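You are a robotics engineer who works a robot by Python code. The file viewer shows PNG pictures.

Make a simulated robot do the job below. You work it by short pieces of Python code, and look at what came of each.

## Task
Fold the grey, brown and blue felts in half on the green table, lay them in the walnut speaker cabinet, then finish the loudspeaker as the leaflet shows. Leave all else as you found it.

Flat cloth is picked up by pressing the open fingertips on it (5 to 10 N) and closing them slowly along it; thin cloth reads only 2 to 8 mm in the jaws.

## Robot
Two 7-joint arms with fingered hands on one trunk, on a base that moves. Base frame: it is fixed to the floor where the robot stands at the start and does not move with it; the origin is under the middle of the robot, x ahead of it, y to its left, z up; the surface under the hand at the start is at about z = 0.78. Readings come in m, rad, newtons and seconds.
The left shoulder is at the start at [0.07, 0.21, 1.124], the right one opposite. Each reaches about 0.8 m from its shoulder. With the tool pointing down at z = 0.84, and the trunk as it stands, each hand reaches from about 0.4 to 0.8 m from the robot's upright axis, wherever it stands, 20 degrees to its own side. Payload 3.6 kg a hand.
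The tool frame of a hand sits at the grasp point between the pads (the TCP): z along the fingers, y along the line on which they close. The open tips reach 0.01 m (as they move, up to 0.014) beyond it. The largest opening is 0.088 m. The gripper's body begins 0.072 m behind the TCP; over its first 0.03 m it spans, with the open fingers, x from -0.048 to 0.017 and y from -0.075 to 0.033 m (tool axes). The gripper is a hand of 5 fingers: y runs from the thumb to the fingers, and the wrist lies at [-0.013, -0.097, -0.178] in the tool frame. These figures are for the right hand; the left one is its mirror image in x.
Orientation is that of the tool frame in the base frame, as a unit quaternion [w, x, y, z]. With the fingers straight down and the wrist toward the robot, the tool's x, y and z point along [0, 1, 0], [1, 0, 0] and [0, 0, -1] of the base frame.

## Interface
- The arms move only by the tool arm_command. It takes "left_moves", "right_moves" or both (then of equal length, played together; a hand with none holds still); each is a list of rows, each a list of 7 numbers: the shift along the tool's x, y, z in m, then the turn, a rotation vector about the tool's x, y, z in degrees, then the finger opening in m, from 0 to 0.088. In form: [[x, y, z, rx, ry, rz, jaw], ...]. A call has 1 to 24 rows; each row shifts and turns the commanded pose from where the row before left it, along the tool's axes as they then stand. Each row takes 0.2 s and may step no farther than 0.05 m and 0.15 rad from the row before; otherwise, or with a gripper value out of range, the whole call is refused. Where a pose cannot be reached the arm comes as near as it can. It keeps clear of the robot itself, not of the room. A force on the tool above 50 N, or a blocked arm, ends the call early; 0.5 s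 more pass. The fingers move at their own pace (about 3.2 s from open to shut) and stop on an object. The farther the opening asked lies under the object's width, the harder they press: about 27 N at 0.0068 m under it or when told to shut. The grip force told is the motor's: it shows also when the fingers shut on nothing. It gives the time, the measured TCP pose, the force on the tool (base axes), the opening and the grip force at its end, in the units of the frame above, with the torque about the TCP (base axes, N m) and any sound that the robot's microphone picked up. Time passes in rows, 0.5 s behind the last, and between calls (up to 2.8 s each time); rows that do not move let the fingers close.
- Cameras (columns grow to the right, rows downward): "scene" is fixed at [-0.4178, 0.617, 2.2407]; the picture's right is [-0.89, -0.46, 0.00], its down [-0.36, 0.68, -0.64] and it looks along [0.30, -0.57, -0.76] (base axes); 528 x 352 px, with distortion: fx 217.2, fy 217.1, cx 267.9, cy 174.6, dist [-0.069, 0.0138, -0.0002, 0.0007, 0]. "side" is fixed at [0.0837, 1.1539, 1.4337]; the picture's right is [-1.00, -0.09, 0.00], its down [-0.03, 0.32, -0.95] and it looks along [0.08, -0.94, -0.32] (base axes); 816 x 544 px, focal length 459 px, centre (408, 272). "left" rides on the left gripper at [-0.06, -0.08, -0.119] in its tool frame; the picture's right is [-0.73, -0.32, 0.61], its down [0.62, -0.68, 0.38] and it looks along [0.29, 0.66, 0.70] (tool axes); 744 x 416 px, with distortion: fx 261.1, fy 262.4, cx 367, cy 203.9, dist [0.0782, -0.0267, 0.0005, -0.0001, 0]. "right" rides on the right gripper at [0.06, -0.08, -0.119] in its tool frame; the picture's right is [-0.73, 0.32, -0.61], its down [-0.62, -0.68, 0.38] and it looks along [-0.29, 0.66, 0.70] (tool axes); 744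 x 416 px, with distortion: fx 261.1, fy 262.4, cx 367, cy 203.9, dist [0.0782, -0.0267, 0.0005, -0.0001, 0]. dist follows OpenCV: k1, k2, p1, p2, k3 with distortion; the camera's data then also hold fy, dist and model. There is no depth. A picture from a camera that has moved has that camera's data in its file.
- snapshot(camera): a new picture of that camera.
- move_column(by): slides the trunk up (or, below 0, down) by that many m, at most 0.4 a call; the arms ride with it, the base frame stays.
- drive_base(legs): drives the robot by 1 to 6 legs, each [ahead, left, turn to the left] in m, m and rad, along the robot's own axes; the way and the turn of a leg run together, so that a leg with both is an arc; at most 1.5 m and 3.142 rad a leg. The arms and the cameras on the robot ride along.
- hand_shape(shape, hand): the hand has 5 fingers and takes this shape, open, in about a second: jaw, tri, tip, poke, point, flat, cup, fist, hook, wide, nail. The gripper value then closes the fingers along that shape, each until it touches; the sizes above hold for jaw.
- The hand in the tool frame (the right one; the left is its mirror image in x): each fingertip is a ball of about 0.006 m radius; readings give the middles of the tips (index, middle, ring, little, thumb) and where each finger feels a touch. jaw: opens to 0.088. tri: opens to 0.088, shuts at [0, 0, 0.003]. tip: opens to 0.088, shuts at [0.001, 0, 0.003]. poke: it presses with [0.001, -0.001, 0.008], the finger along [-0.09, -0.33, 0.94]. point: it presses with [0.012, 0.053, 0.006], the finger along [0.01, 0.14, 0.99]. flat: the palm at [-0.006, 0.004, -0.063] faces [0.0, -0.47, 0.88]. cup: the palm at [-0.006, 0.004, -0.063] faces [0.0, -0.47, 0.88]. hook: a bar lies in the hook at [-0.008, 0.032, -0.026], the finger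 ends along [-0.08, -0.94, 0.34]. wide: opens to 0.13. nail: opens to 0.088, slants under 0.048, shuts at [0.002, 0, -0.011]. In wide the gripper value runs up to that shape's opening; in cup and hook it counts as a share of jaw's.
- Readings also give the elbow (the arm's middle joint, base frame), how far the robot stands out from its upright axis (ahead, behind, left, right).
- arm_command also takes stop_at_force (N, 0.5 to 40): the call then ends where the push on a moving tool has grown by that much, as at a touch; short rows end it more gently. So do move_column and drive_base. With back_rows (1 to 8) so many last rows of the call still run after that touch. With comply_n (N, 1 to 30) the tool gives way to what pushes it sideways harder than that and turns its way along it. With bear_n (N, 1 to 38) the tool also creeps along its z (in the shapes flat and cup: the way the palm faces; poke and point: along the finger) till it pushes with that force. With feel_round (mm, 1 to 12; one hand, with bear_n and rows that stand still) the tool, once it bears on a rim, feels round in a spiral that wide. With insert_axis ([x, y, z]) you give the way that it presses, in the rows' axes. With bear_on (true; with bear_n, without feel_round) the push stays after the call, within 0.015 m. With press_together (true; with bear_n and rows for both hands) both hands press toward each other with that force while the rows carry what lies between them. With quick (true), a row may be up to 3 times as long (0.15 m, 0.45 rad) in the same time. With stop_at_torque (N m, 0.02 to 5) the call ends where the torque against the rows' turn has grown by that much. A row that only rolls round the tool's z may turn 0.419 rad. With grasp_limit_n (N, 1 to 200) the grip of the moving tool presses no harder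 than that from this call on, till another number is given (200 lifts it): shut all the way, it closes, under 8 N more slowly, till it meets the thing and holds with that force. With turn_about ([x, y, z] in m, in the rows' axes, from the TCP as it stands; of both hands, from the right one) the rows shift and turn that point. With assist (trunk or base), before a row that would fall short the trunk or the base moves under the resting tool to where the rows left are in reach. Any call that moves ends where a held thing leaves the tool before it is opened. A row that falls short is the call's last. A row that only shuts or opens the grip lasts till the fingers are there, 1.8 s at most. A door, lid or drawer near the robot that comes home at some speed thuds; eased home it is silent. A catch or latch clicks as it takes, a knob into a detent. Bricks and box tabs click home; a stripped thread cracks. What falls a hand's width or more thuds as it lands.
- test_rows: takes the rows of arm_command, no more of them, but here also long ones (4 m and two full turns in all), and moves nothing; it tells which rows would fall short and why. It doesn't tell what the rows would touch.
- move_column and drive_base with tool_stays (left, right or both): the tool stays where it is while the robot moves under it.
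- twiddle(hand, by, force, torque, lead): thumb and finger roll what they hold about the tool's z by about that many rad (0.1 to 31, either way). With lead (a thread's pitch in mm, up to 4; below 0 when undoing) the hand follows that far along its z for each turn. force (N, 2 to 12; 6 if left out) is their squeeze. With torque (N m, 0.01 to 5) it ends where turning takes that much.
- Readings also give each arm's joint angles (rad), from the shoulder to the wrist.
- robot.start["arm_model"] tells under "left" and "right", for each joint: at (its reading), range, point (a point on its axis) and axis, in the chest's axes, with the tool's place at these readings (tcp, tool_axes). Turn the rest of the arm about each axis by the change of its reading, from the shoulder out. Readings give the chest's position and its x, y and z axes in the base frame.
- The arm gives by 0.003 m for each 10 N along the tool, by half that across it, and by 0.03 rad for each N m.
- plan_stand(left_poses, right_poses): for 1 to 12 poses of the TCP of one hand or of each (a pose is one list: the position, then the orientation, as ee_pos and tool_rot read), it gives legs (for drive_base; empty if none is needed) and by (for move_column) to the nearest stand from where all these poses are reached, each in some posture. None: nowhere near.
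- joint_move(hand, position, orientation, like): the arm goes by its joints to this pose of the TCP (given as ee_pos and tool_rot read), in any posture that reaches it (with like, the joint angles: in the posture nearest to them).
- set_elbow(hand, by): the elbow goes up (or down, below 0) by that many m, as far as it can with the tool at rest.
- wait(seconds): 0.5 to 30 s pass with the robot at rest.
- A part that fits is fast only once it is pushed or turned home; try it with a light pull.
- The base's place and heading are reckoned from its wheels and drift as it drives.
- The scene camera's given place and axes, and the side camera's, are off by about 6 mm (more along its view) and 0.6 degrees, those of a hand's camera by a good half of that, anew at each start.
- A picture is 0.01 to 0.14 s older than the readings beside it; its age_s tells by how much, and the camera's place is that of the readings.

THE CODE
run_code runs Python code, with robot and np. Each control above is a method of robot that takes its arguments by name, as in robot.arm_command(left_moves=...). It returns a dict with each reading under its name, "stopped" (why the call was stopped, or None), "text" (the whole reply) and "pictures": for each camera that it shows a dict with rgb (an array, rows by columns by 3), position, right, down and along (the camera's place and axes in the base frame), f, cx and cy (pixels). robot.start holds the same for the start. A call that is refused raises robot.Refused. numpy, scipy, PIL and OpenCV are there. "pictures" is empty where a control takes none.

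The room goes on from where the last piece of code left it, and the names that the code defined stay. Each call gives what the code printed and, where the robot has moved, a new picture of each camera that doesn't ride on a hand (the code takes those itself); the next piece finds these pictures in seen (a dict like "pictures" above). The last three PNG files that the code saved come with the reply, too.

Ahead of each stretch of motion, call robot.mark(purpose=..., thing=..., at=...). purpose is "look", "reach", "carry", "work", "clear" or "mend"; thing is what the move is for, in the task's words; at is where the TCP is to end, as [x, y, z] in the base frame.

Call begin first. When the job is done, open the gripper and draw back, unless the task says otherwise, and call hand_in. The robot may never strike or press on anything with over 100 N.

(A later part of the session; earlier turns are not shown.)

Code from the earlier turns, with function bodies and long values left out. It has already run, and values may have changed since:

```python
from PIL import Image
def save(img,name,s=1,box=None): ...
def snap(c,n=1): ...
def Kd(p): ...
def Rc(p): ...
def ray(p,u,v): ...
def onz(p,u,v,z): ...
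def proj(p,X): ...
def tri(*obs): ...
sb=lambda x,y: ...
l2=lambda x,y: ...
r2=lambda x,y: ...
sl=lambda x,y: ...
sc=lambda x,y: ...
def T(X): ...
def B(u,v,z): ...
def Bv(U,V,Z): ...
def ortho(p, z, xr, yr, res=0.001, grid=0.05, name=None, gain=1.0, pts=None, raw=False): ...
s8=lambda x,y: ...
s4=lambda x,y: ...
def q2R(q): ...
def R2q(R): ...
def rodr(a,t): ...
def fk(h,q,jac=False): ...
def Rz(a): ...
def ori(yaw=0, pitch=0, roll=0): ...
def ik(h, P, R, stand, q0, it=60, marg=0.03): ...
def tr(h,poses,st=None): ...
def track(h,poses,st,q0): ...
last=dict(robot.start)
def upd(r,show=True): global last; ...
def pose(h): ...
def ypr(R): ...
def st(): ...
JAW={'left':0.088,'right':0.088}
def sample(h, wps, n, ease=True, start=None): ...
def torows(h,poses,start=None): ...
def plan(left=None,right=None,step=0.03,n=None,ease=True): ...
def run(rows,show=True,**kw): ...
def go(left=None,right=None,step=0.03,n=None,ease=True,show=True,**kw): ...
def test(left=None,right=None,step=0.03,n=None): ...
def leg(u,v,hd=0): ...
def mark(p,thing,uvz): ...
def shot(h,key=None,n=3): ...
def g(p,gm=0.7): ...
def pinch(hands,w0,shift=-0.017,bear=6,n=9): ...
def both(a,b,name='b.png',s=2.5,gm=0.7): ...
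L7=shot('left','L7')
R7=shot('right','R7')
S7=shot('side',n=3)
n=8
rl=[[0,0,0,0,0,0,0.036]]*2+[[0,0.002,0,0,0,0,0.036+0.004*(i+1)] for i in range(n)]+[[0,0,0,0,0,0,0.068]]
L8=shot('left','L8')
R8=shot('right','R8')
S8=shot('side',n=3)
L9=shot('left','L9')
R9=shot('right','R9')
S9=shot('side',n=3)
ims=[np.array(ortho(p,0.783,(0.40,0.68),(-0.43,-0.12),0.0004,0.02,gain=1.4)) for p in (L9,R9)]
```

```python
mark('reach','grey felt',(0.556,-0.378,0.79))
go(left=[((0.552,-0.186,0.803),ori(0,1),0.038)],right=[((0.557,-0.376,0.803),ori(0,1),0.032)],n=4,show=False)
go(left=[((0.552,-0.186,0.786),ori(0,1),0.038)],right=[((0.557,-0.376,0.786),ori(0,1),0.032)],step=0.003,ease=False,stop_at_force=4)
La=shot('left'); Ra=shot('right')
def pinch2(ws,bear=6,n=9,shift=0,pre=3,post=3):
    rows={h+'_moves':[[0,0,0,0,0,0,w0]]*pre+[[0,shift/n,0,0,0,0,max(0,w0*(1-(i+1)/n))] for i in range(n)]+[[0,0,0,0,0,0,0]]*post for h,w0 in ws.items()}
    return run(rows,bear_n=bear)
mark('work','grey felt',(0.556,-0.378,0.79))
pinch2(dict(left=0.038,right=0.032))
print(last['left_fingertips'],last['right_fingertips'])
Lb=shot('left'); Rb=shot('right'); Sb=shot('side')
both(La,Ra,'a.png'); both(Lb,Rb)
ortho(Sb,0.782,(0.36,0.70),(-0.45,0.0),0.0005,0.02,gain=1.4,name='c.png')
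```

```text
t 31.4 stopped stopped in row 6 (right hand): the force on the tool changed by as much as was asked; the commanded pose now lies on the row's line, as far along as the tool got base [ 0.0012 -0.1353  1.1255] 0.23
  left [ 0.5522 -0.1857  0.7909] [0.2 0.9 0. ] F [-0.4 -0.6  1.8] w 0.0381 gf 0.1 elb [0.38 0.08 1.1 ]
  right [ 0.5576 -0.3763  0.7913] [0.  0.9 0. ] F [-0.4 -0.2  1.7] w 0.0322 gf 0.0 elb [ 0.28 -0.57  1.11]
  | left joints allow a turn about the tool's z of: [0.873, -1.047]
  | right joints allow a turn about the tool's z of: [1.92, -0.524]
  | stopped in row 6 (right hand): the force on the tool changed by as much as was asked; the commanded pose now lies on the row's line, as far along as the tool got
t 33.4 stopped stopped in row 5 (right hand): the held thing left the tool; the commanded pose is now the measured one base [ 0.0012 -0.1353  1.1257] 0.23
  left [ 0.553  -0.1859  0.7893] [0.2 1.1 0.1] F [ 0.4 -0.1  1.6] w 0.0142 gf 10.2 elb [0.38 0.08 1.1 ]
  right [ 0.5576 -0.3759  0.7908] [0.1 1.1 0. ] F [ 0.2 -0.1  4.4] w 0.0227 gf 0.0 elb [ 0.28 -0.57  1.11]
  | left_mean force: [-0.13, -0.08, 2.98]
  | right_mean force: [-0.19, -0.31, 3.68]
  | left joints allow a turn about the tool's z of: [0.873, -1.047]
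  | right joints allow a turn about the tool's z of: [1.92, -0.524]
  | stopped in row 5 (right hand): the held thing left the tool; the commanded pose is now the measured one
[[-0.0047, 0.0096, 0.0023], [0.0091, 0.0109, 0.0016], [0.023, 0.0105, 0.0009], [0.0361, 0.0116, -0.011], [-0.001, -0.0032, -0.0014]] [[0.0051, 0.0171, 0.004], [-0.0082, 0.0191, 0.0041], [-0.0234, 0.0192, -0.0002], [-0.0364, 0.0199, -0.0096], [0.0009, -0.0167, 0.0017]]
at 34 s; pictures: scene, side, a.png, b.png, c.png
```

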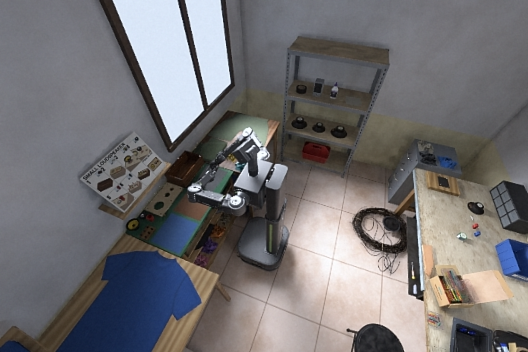

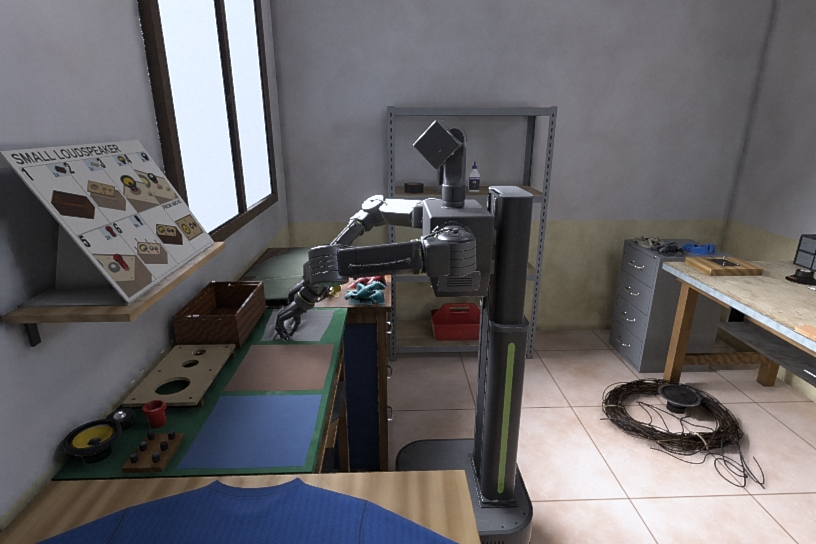

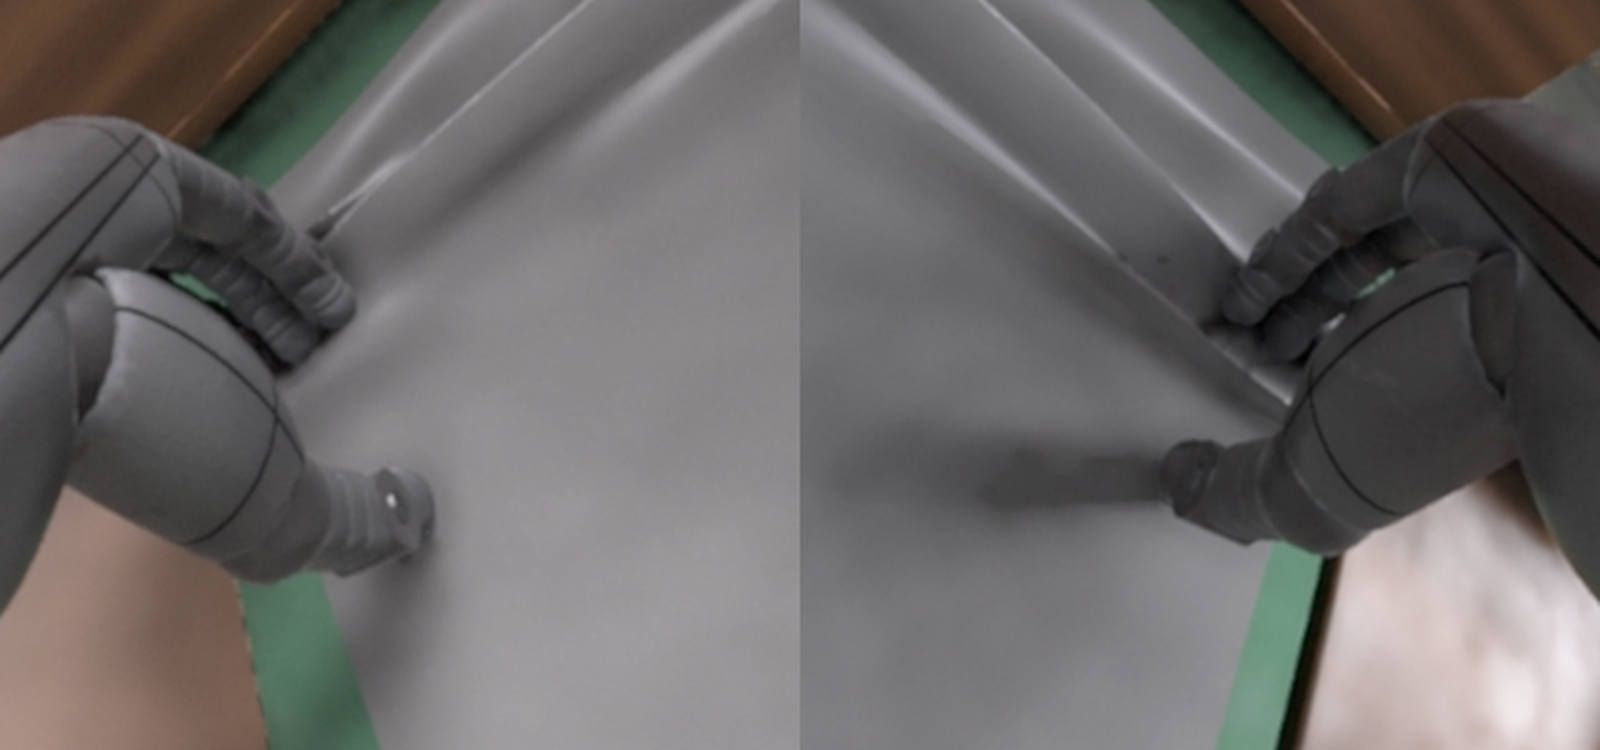

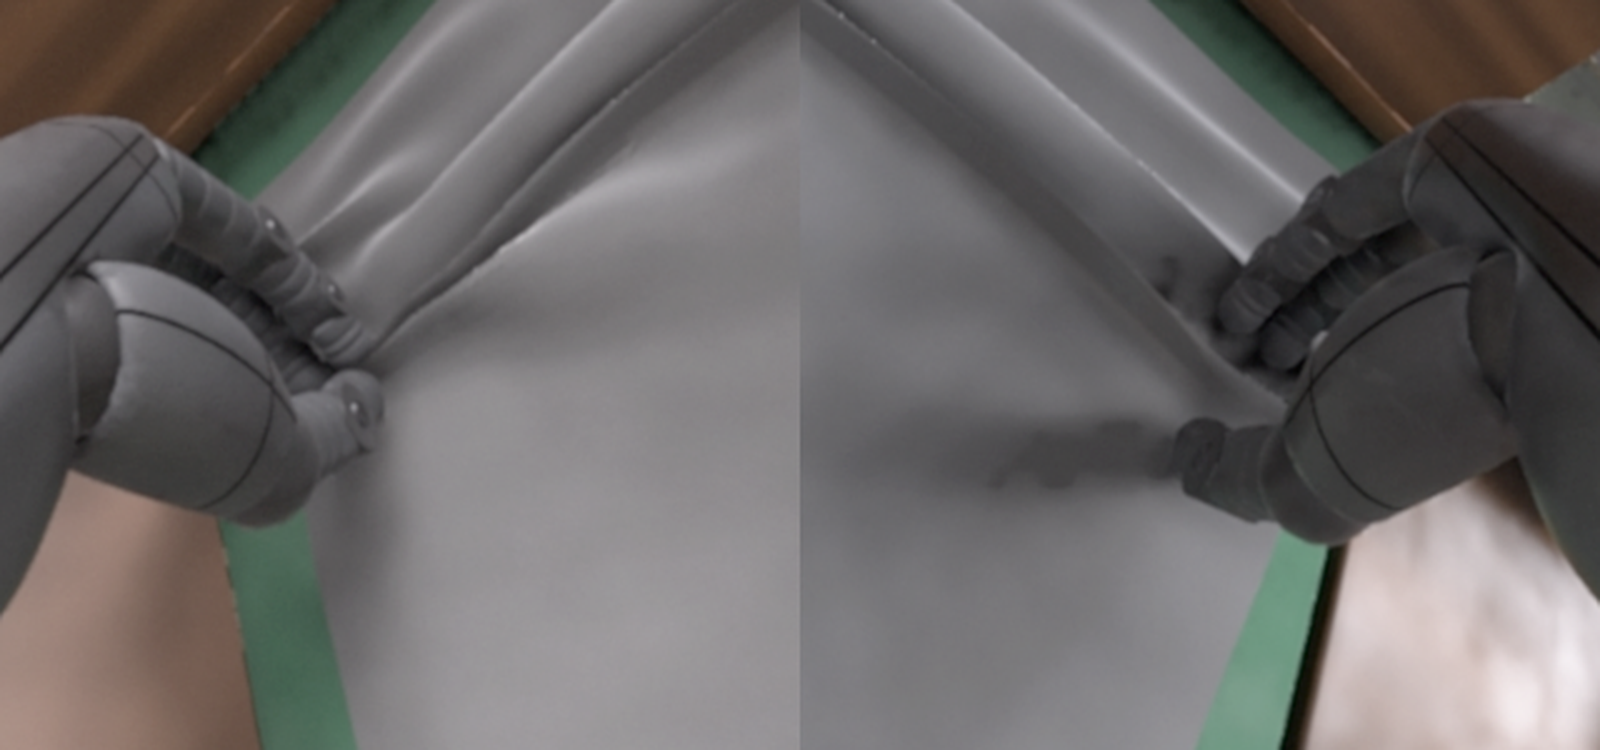

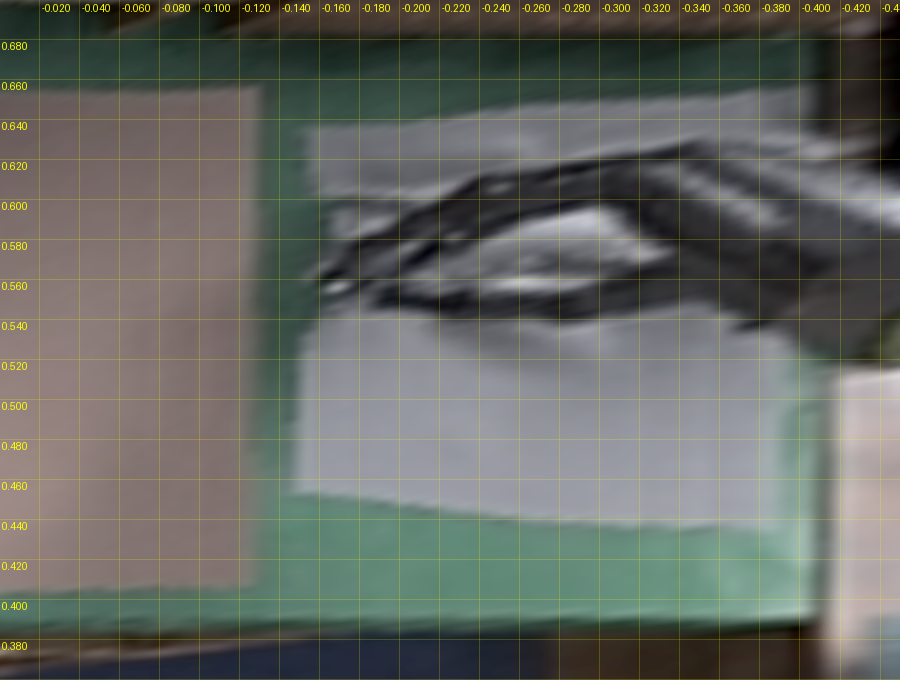

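```python
rows=dict(left_moves=[[0,0,0,0,0,0,0]]*6,right_moves=[[0,0,0,0,0,0,0]]*6)
run(rows,bear_n=6)
print(last['left_fingertips'],last['right_fingertips'])
Lb=shot('left'); Rb=shot('right'); Sb=shot('side')
both(Lb,Rb)
ortho(Sb,0.782,(0.36,0.70),(-0.45,0.0),0.0005,0.02,gain=1.4,name='c.png')
```

```text
t 36.9 stopped None base [ 0.0012 -0.1353  1.1257] 0.12
  left [ 0.552  -0.1867  0.7907] [0.1 1.2 0. ] F [ 1.4 -1.8  5.6] w 0.0006 gf 26.7 elb [0.38 0.08 1.1 ]
  right [ 0.5575 -0.376   0.7906] [0.1 1.1 0. ] F [-0.1 -0.8  7.1] w 0.0 gf 27.2 elb [ 0.28 -0.57  1.11]
  | left_mean force: [1.24, -1.68, 5.95]
  | right_mean force: [0.06, 0.16, 6.46]
  | left joints allow a turn about the tool's z of: [0.873, -1.047]
  | right joints allow a turn about the tool's z of: [1.92, -0.524]
[[-0.0066, 0.0073, 0.004], [0.0087, 0.0052, 0.0022], [0.0227, 0.0014, 0.001], [0.0355, 0.0032, -0.0099], [-0.0012, 0.0007, -0.0003]] [[0.0053, 0.0006, 0.0024], [-0.0101, -0.0002, 0.0032], [-0.023, -0.0026, 0.0003], [-0.0359, 0.0009, -0.0094], [-0.001, -0.0062, 0.0004]]
at 37 s; pictures: scene, side, b.png, c.png
```

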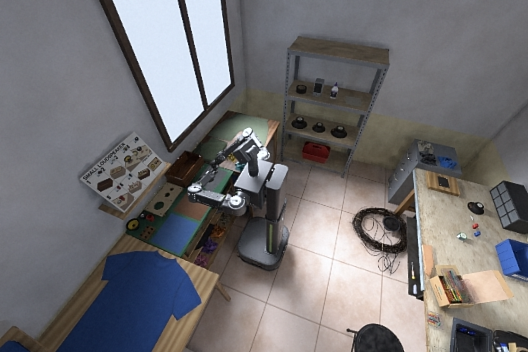

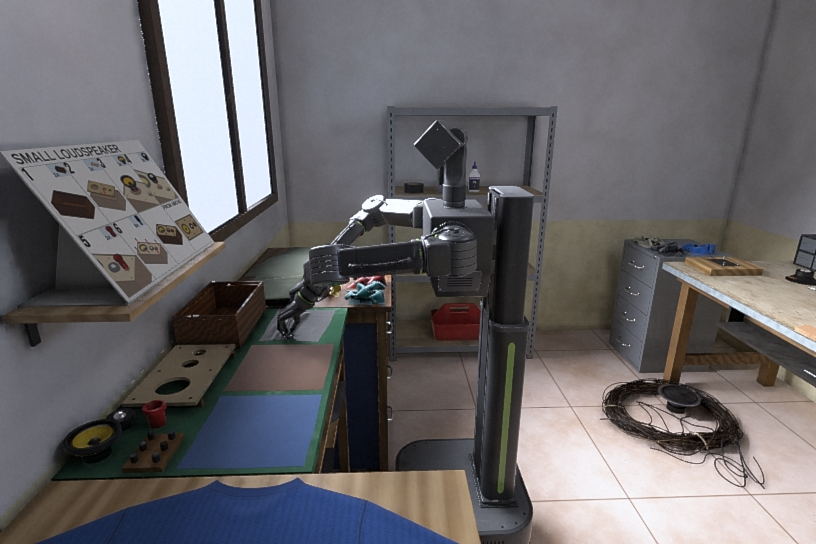

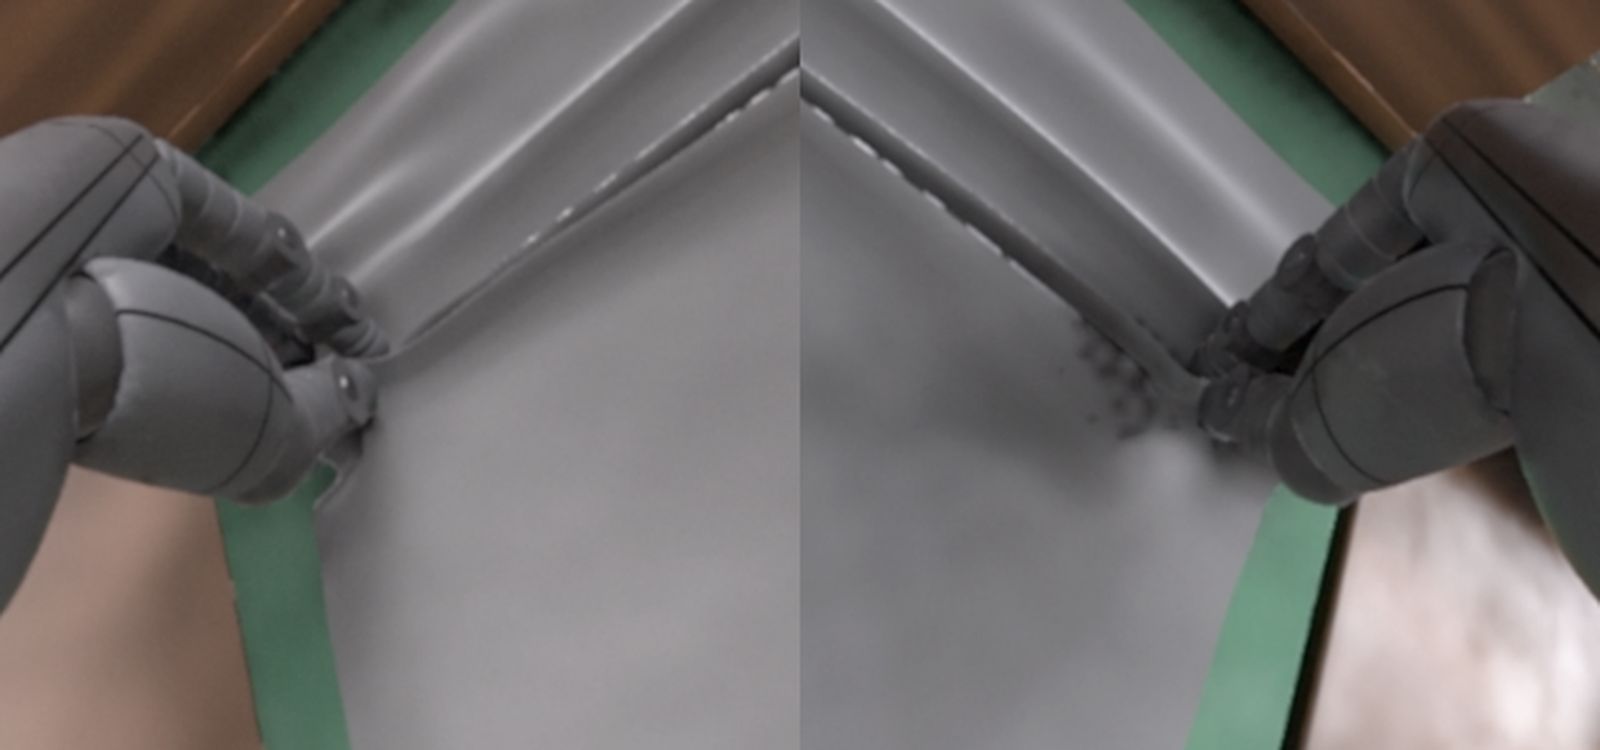

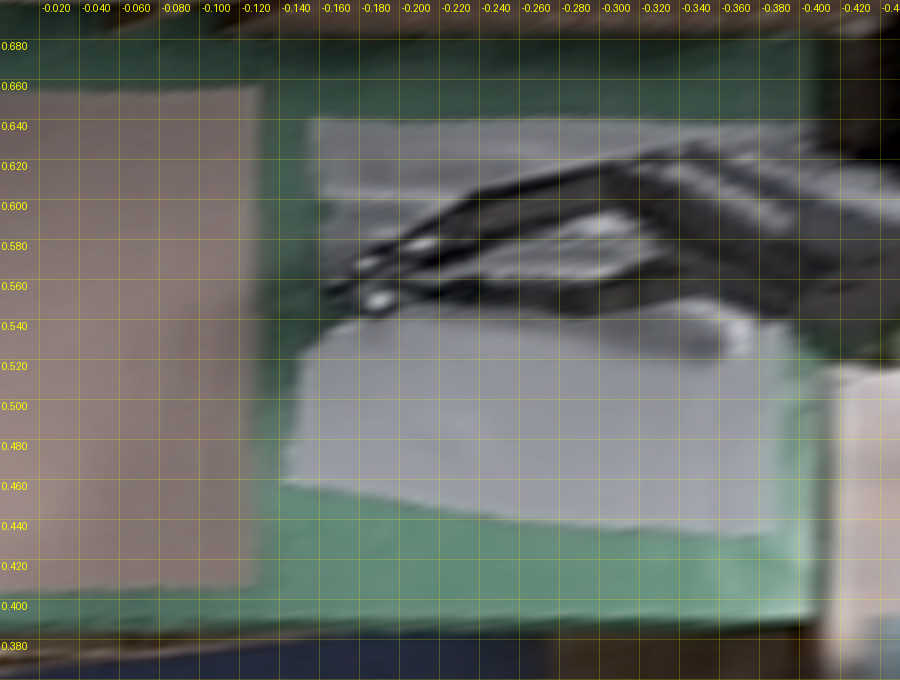

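```python
mark('work','grey felt',(0.47,-0.376,0.93))
go(left=[((0.548,-0.185,0.84),ori(0,1),0),((0.47,-0.184,0.93),ori(0,0),0)],right=[((0.552,-0.376,0.84),ori(0,1),0),((0.47,-0.376,0.93),ori(0,0),0)],step=0.015)
Lb=shot('left'); Rb=shot('right'); Sb=shot('side')
save(np.vstack([g(Lb),g(Rb)]),'a.png',1.5)
save(g(Sb),'b.png',9,(230,250,370,360))
```

```text
t 39.8 stopped None base [ 0.0012 -0.1353  1.1256] 0.23
  left [ 0.4705 -0.184   0.9273] [0.2 0.1 0.1] F [-0.2 -2.  -0.4] w 0.0006 gf 27.1 elb [0.36 0.09 1.23]
  right [ 0.4702 -0.3761  0.9278] [ 0.   0.4 -0.1] F [0.5 2.3 0. ] w 0.0 gf 26.7 elb [ 0.2  -0.62  1.16]
  | left joints allow a turn about the tool's z of: [1.047, -1.047]
  | right joints allow a turn about the tool's z of: [1.571, -2.443]
at 41 s; pictures: scene, side, a.png, b.png
```

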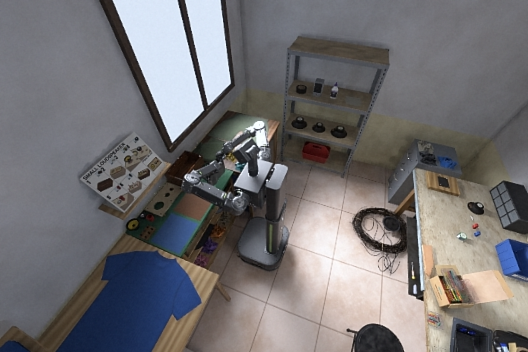

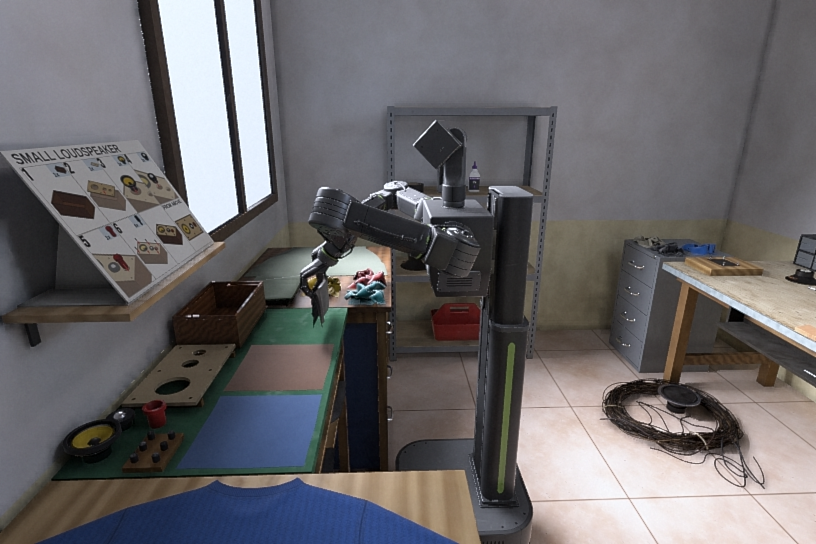

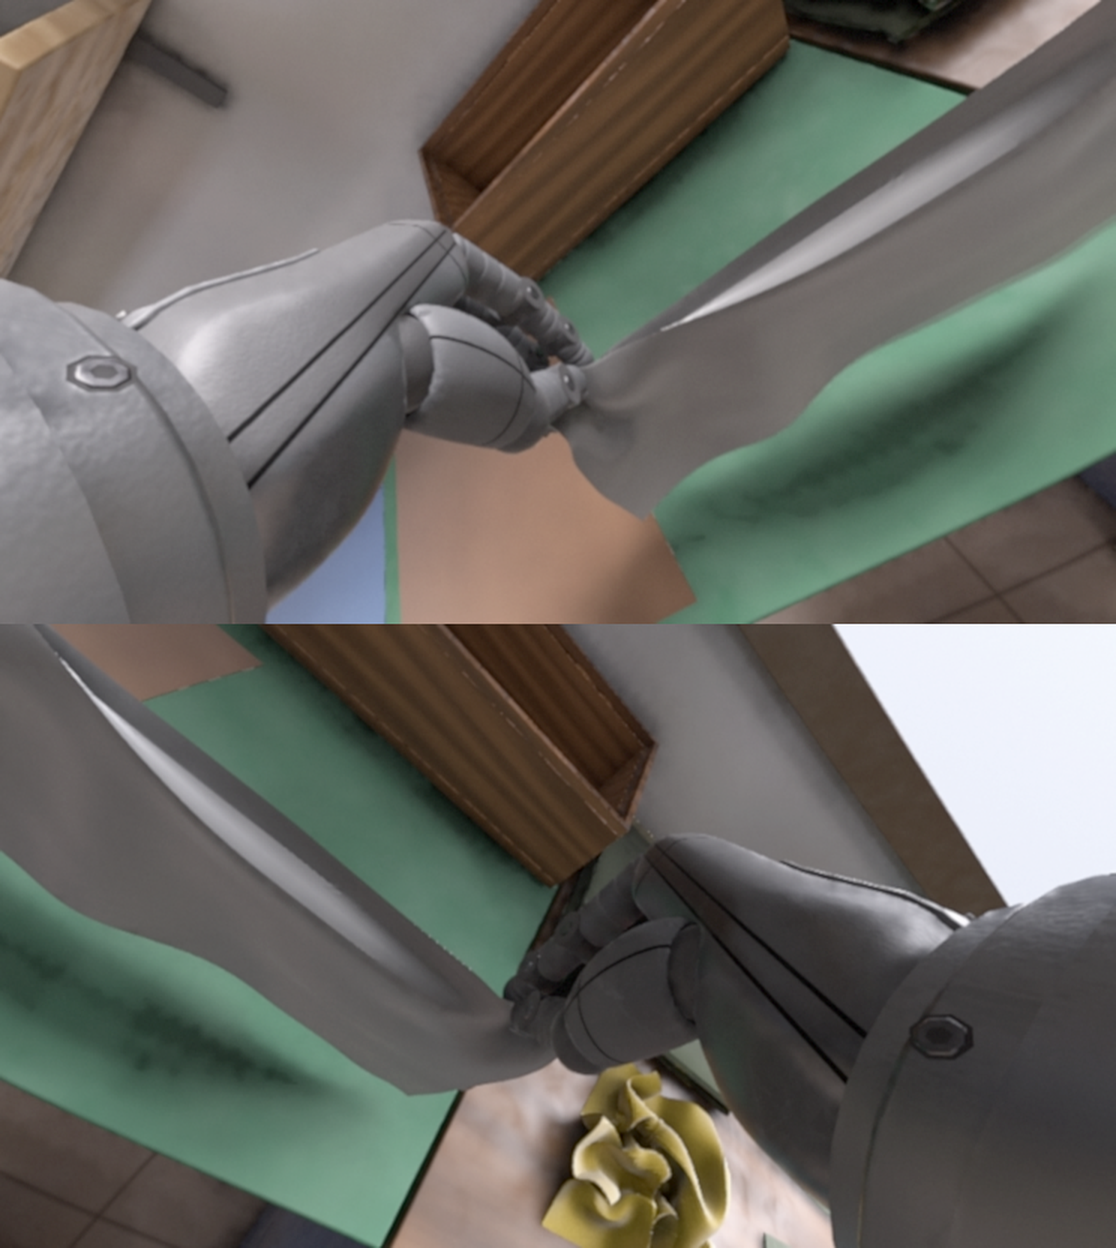

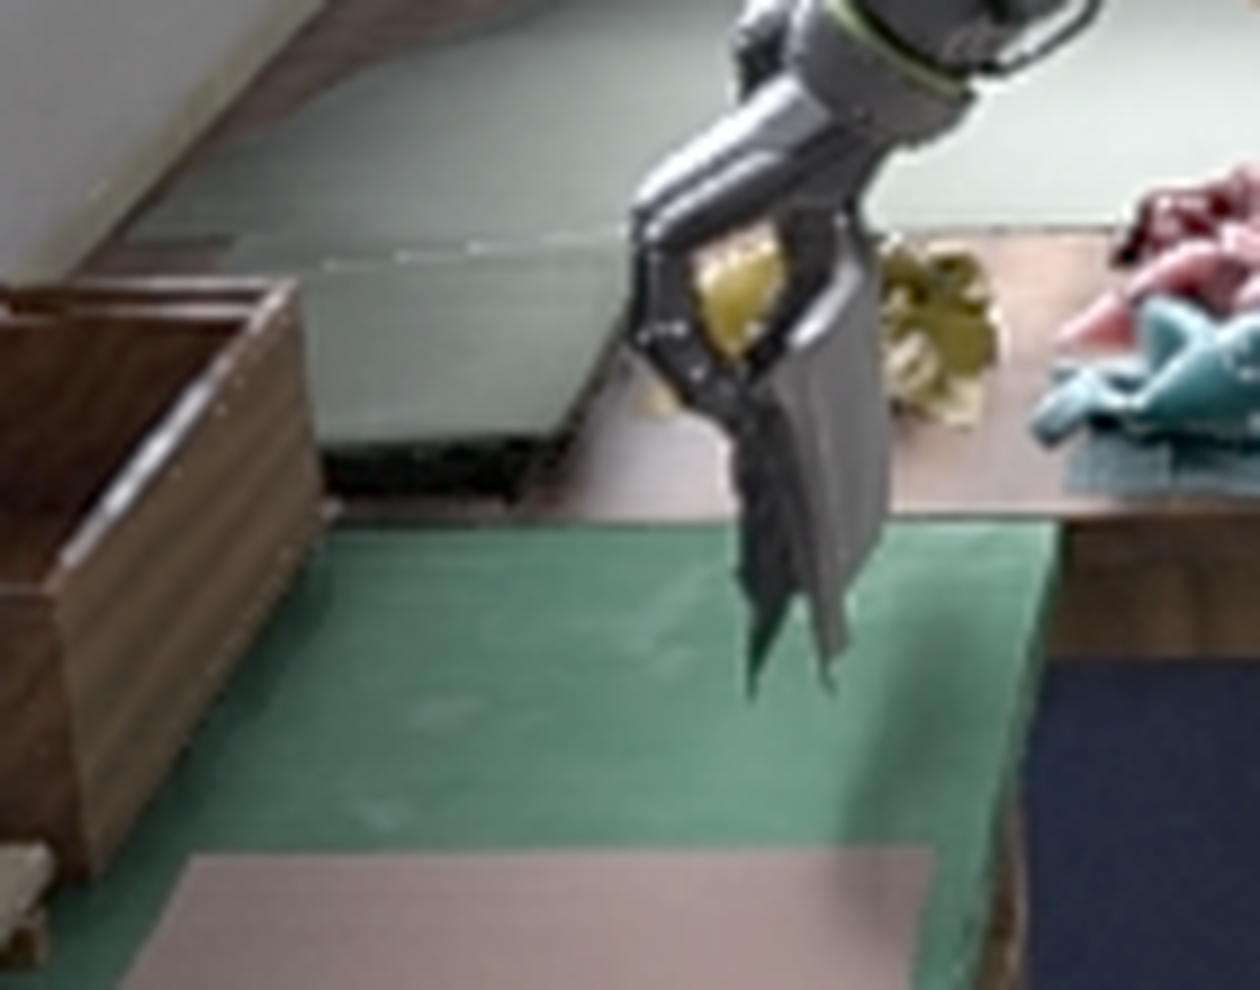

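```python
mark('work','grey felt',(0.615,-0.375,0.797))
def laypath(v,u0=0.47,u1=0.615,z1=0.797,p=-12):
    d=u1-u0
    return [((u0+0.18*d,v,0.895),ori(0,0),0),((u0+0.5*d,v,0.845),ori(0,p*.4),0),((u0+0.85*d,v,z1+0.009),ori(0,p*.9),0),((u1,v,z1),ori(0,p),0)]
test(left=laypath(-0.186),right=laypath(-0.375))
go(left=laypath(-0.186),right=laypath(-0.375),step=0.013)
Lb=shot('left'); Rb=shot('right'); Sb=shot('side')
save(np.vstack([g(Lb),g(Rb)]),'a.png',1.5)
save(g(Sb),'b.png',9,(220,290,360,360))
```

```text
every row is in reach
left fingertips at the last pose, as now bent (base frame): [[0.641, -0.115, 0.791], [0.636, -0.099, 0.793], [0.631, -0.086, 0.795], [0.633, -0.072, 0.806], [0.634, -0.109, 0.796]]
right fingertips at the last pose, as now bent (base frame): [[0.655, -0.29, 0.793], [0.655, -0.306, 0.792], [0.656, -0.319, 0.796], [0.663, -0.332, 0.805], [0.651, -0.298, 0.796]]
t 44.6 stopped None base [ 0.0012 -0.1353  1.1249] 0.23
  left [ 0.6149 -0.1859  0.7963] [ -0.4 -12.   -0.1] F [-1.  -0.5 -0.7] w 0.0005 gf 27.5 elb [0.38 0.04 1.1 ]
  right [ 0.6141 -0.3748  0.796 ] [  0.  -12.6   0.2] F [-0.4  0.2 -0.2] w 0.0 gf 27.5 elb [ 0.32 -0.52  1.11]
  | left joints allow a turn about the tool's z of: [0.524, -0.524]
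  | right joints allow a turn about the tool's z of: [1.396, -1.222]
at 45 s; pictures: scene, side, a.png, b.png
```

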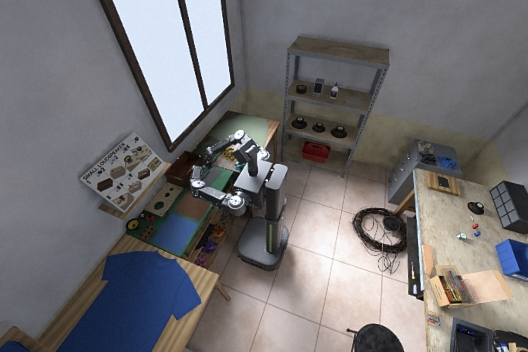

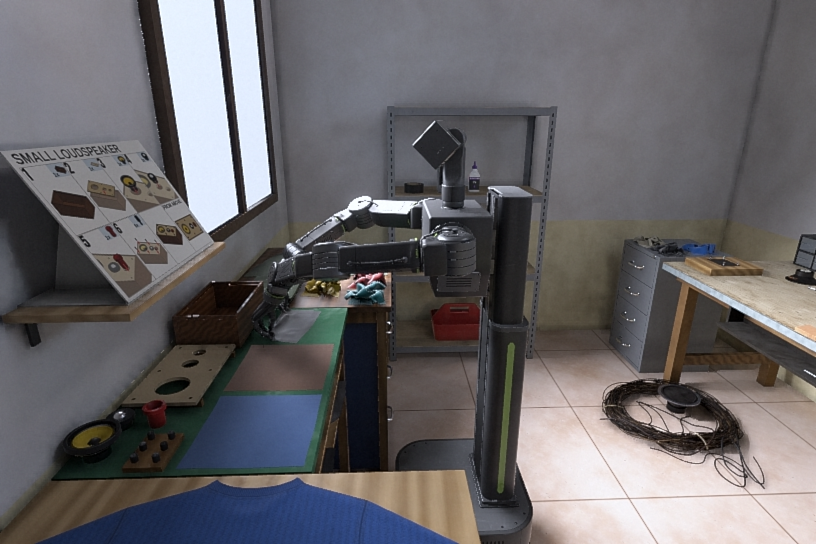

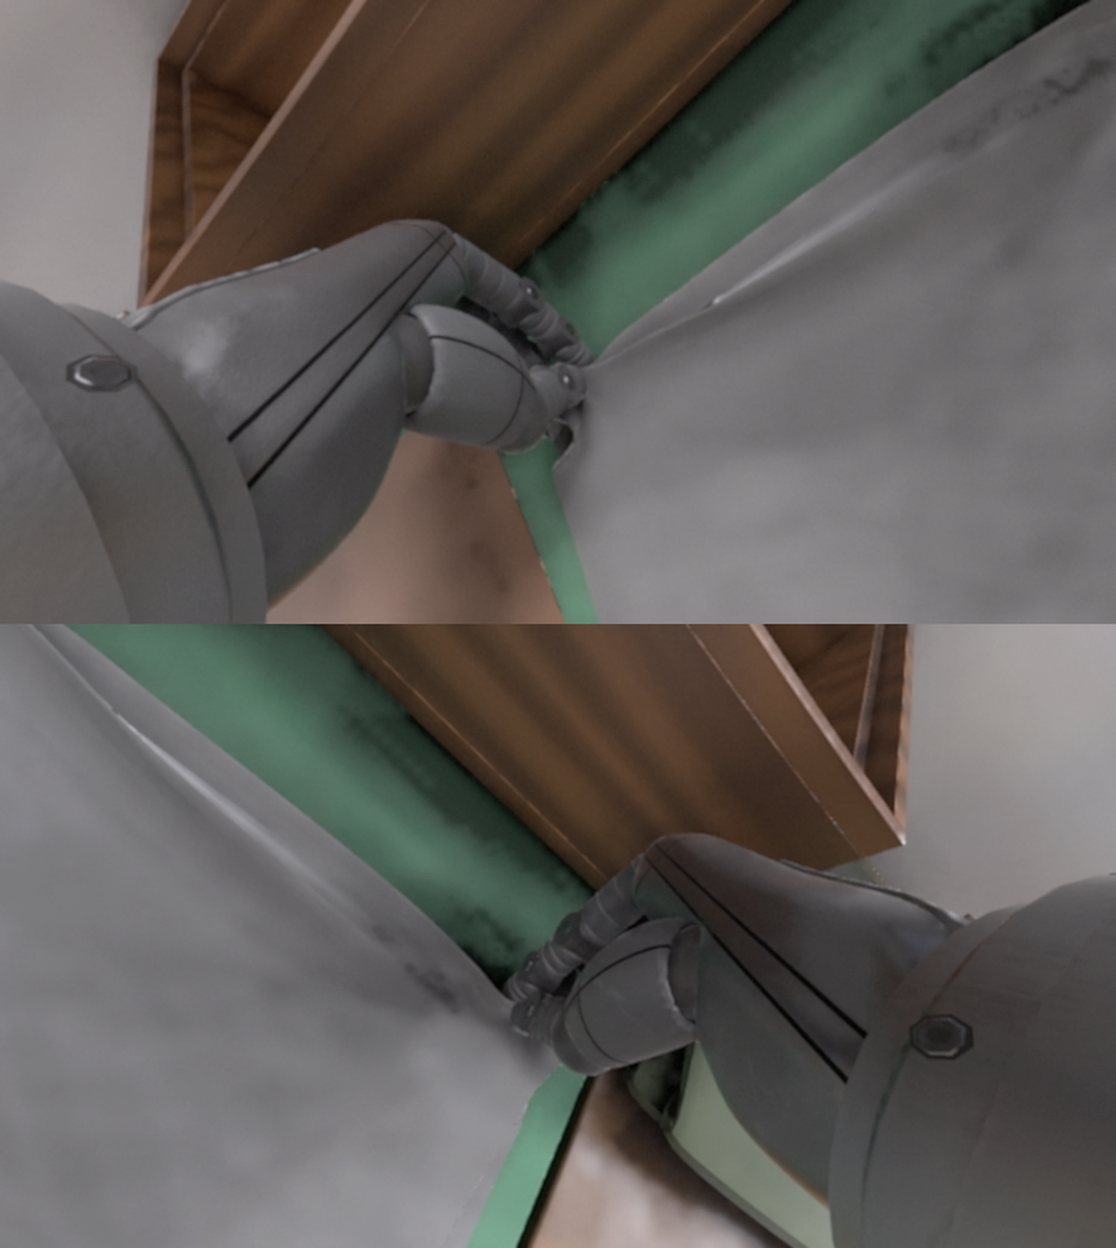

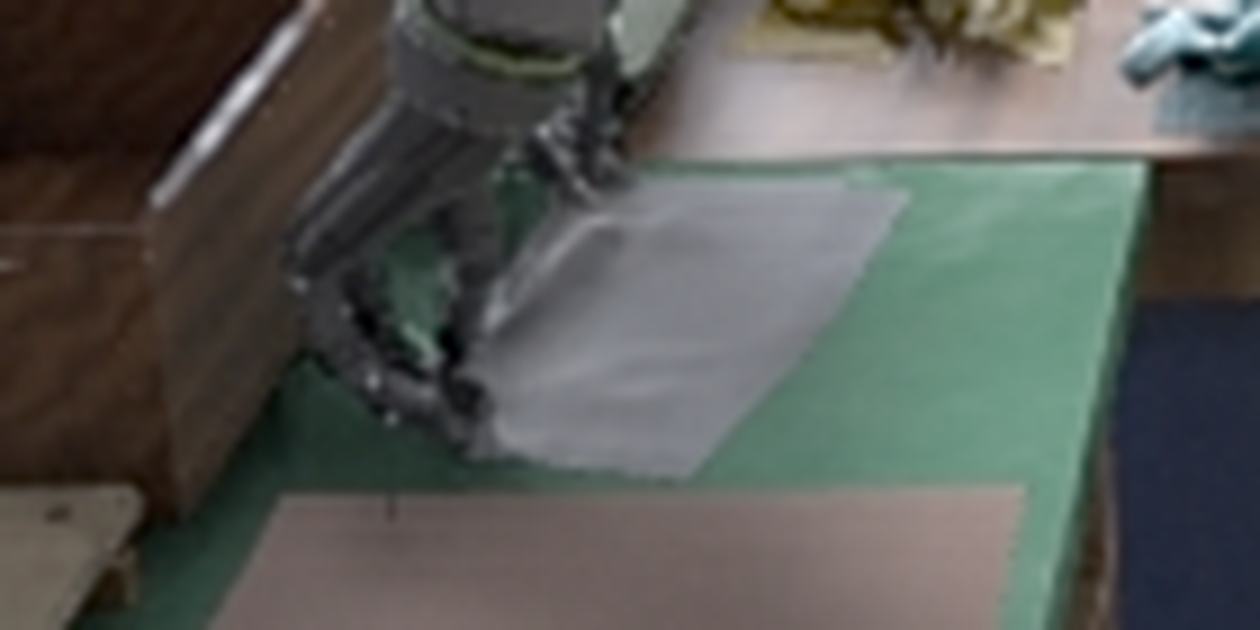

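```python
mark('clear','grey felt',(0.56,-0.36,0.88))
def release(vl,vr,u,z,end,w=0.03,p0=-12):
    rows={}
    for h,v in (('left',vl),('right',vr)):
        ps=[(B(u,v,z+0.001*i),ori(0,p0*(1-i/6)),w) for i in range(1,5)]
        JAW[h]=w
        ps+=sample(h,[((u-0.005,v,z+0.035),ori(0,0),w),(end[h],ori(0,0),0.04)],8,start=(ps[-1][0],ps[-1][1]))
        rows[h+'_moves']=torows(h,ps)
    return run(rows)
release(-0.186,-0.375,0.615,0.797,dict(left=(0.55,-0.165,0.89),right=(0.55,-0.355,0.89)))
Lc=shot('left','Lc'); Rc_=shot('right','Rc'); Sb=shot('side')
save(np.vstack([g(Lc),g(Rc_)]),'a.png',1.5)
ims=[np.array(ortho(p,0.784,(0.42,0.68),(-0.43,-0.11),0.0004,0.02,gain=1.4)) for p in (Lc,Rc_)]
Image.fromarray(np.hstack(ims)).save('c.png')
save(g(Sb),'b.png',9,(220,290,360,360))
```

```text
t 47.4 stopped None base [ 0.0012 -0.1353  1.1255] 0.23
  left [ 0.5496 -0.1657  0.8905] [ 0.2 -0.1  0.4] F [-0.   0.4  0.2] w 0.0394 gf 0.1 elb [0.37 0.11 1.17]
  right [ 0.5496 -0.3548  0.89  ] [0.  0.3 0.1] F [-0.1  0.2  0.8] w 0.04 gf 0.0 elb [ 0.27 -0.58  1.16]
  | left joints allow a turn about the tool's z of: [1.047, -1.222]
  | right joints allow a turn about the tool's z of: [1.571, -2.094]
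at 47 s; pictures: scene, side, a.png, c.png, b.png
```

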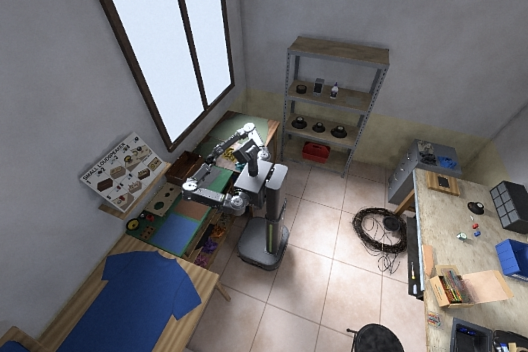

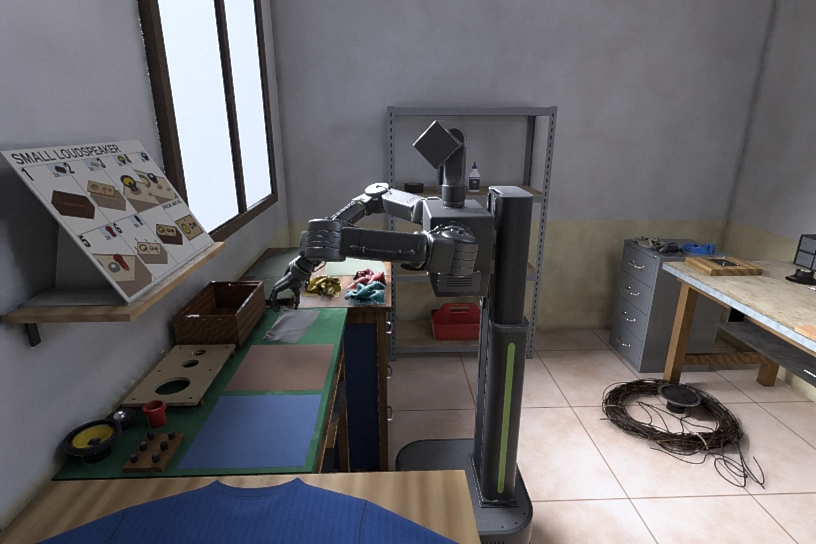

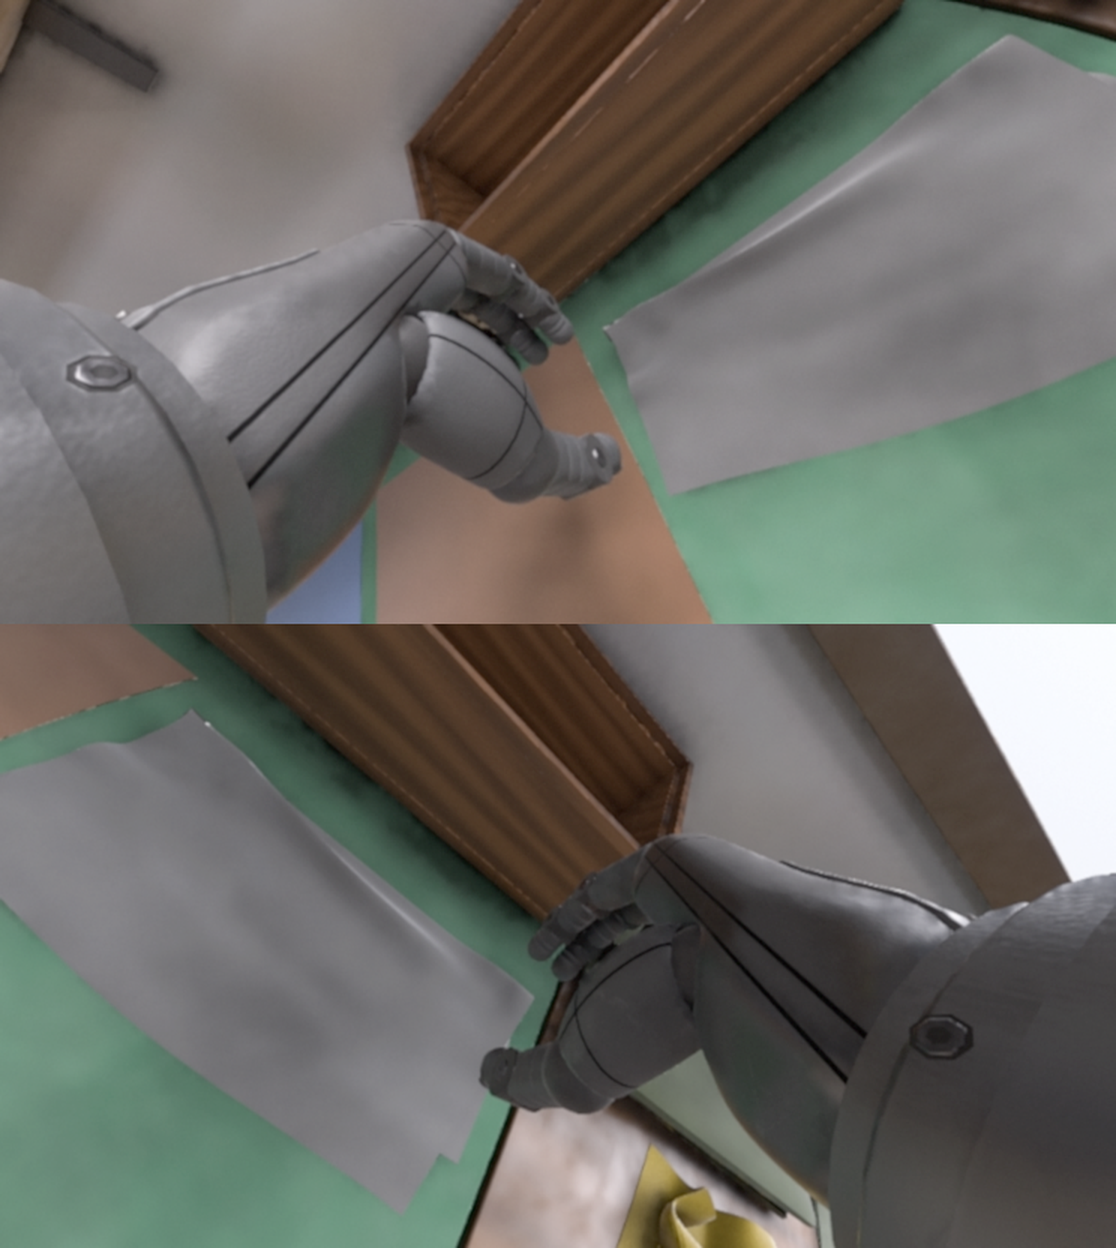

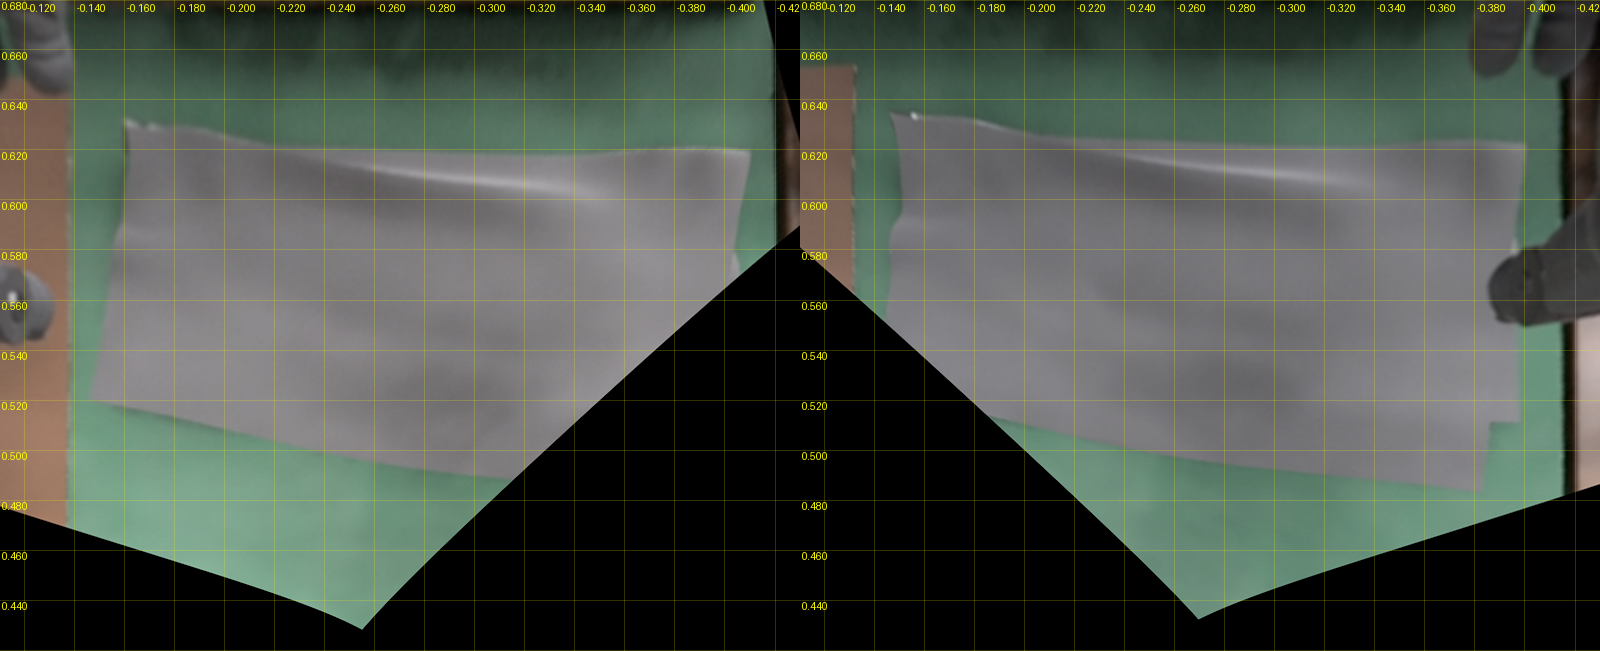

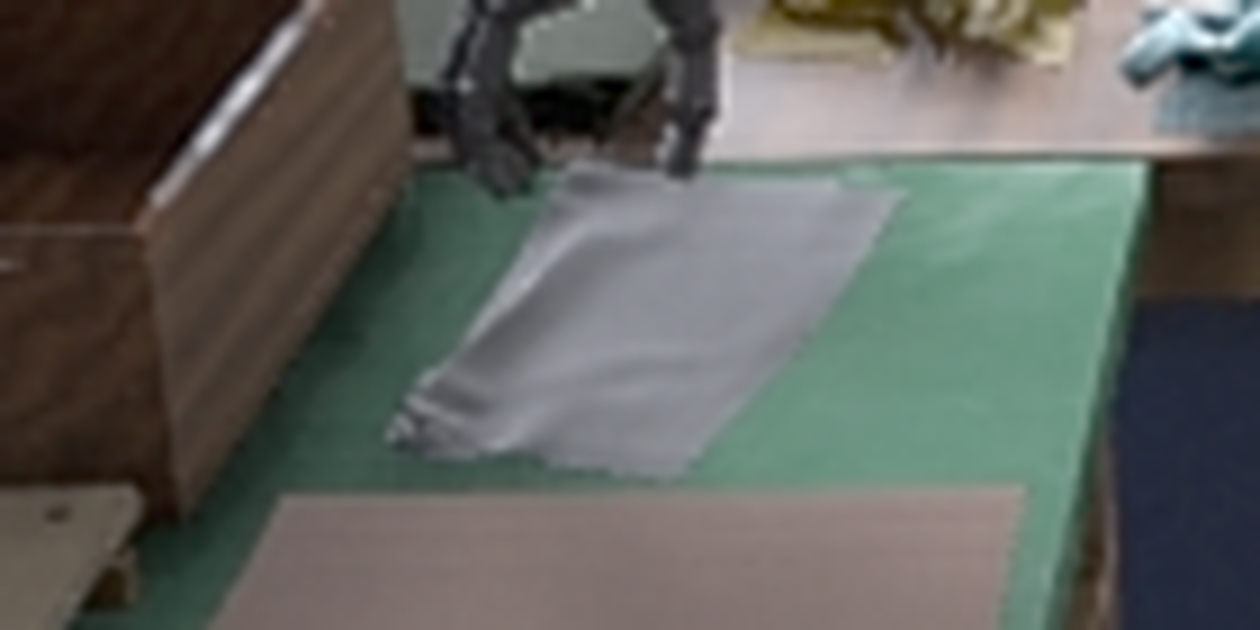

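```python
mark('work','grey felt',(0.622,-0.378,0.792))
go(right=[((0.588,-0.374,0.83),ori(0,1),0.015),((0.592,-0.376,0.806),ori(0,1),0.012)],step=0.018,show=False)
go(right=[((0.592,-0.376,0.788),ori(0,1),0.012)],step=0.003,ease=False,stop_at_force=3)
rows=[[0,0,0,0,0,0,0.012]]*2+[[0,0.004,0,0,0,0,0.012]]*7
run(dict(right_moves=rows),bear_n=3)
Lb=shot('left'); Rb=shot('right'); Sb=shot('side')
ims=[np.array(ortho(p,0.784,(0.42,0.68),(-0.43,-0.11),0.0004,0.02,gain=1.4)) for p in (Lb,Sb)]
Image.fromarray(np.hstack(ims)).save('c.png')
save(np.vstack([g(Lb),g(Rb)]),'a.png',1.3)
```

```text
t 51.1 stopped stopped in row 6 (right hand): the force on the tool changed by as much as was asked; the commanded pose now lies on the row's line, as far along as the tool got base [ 0.0012 -0.1353  1.1249] 0.23
  left [ 0.5498 -0.1657  0.8905] [ 0.2 -0.3  0.3] F [-0.3  0.1 -0.4] w 0.0394 gf 0.2 elb [0.37 0.11 1.17]
  right [ 0.5922 -0.3758  0.7918] [-0.   1.2 -0.3] F [0.5 0.1 1.2] w 0.0115 gf 0.0 elb [ 0.29 -0.56  1.11]
  | right joints allow a turn about the tool's z of: [1.745, -0.349]
  | stopped in row 6 (right hand): the force on the tool changed by as much as was asked; the commanded pose now lies on the row's line, as far along as the tool got
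t 53.6 stopped None base [ 0.0012 -0.1353  1.1249] 0.23
  left [ 0.5499 -0.1656  0.8907] [ 0.2 -0.3  0.3] F [ 0.1 -0.1 -0.3] w 0.0394 gf 0.2 elb [0.37 0.11 1.17]
  right [ 0.6205 -0.3761  0.7908] [-0.   1.2 -0.3] F [-0.2  0.1  0.7] w 0.0091 gf 0.1 elb [ 0.31 -0.54  1.1 ]
  | right joints allow a turn about the tool's z of: [1.745, -0.349]
at 55 s; pictures: scene, side, c.png, a.png
```

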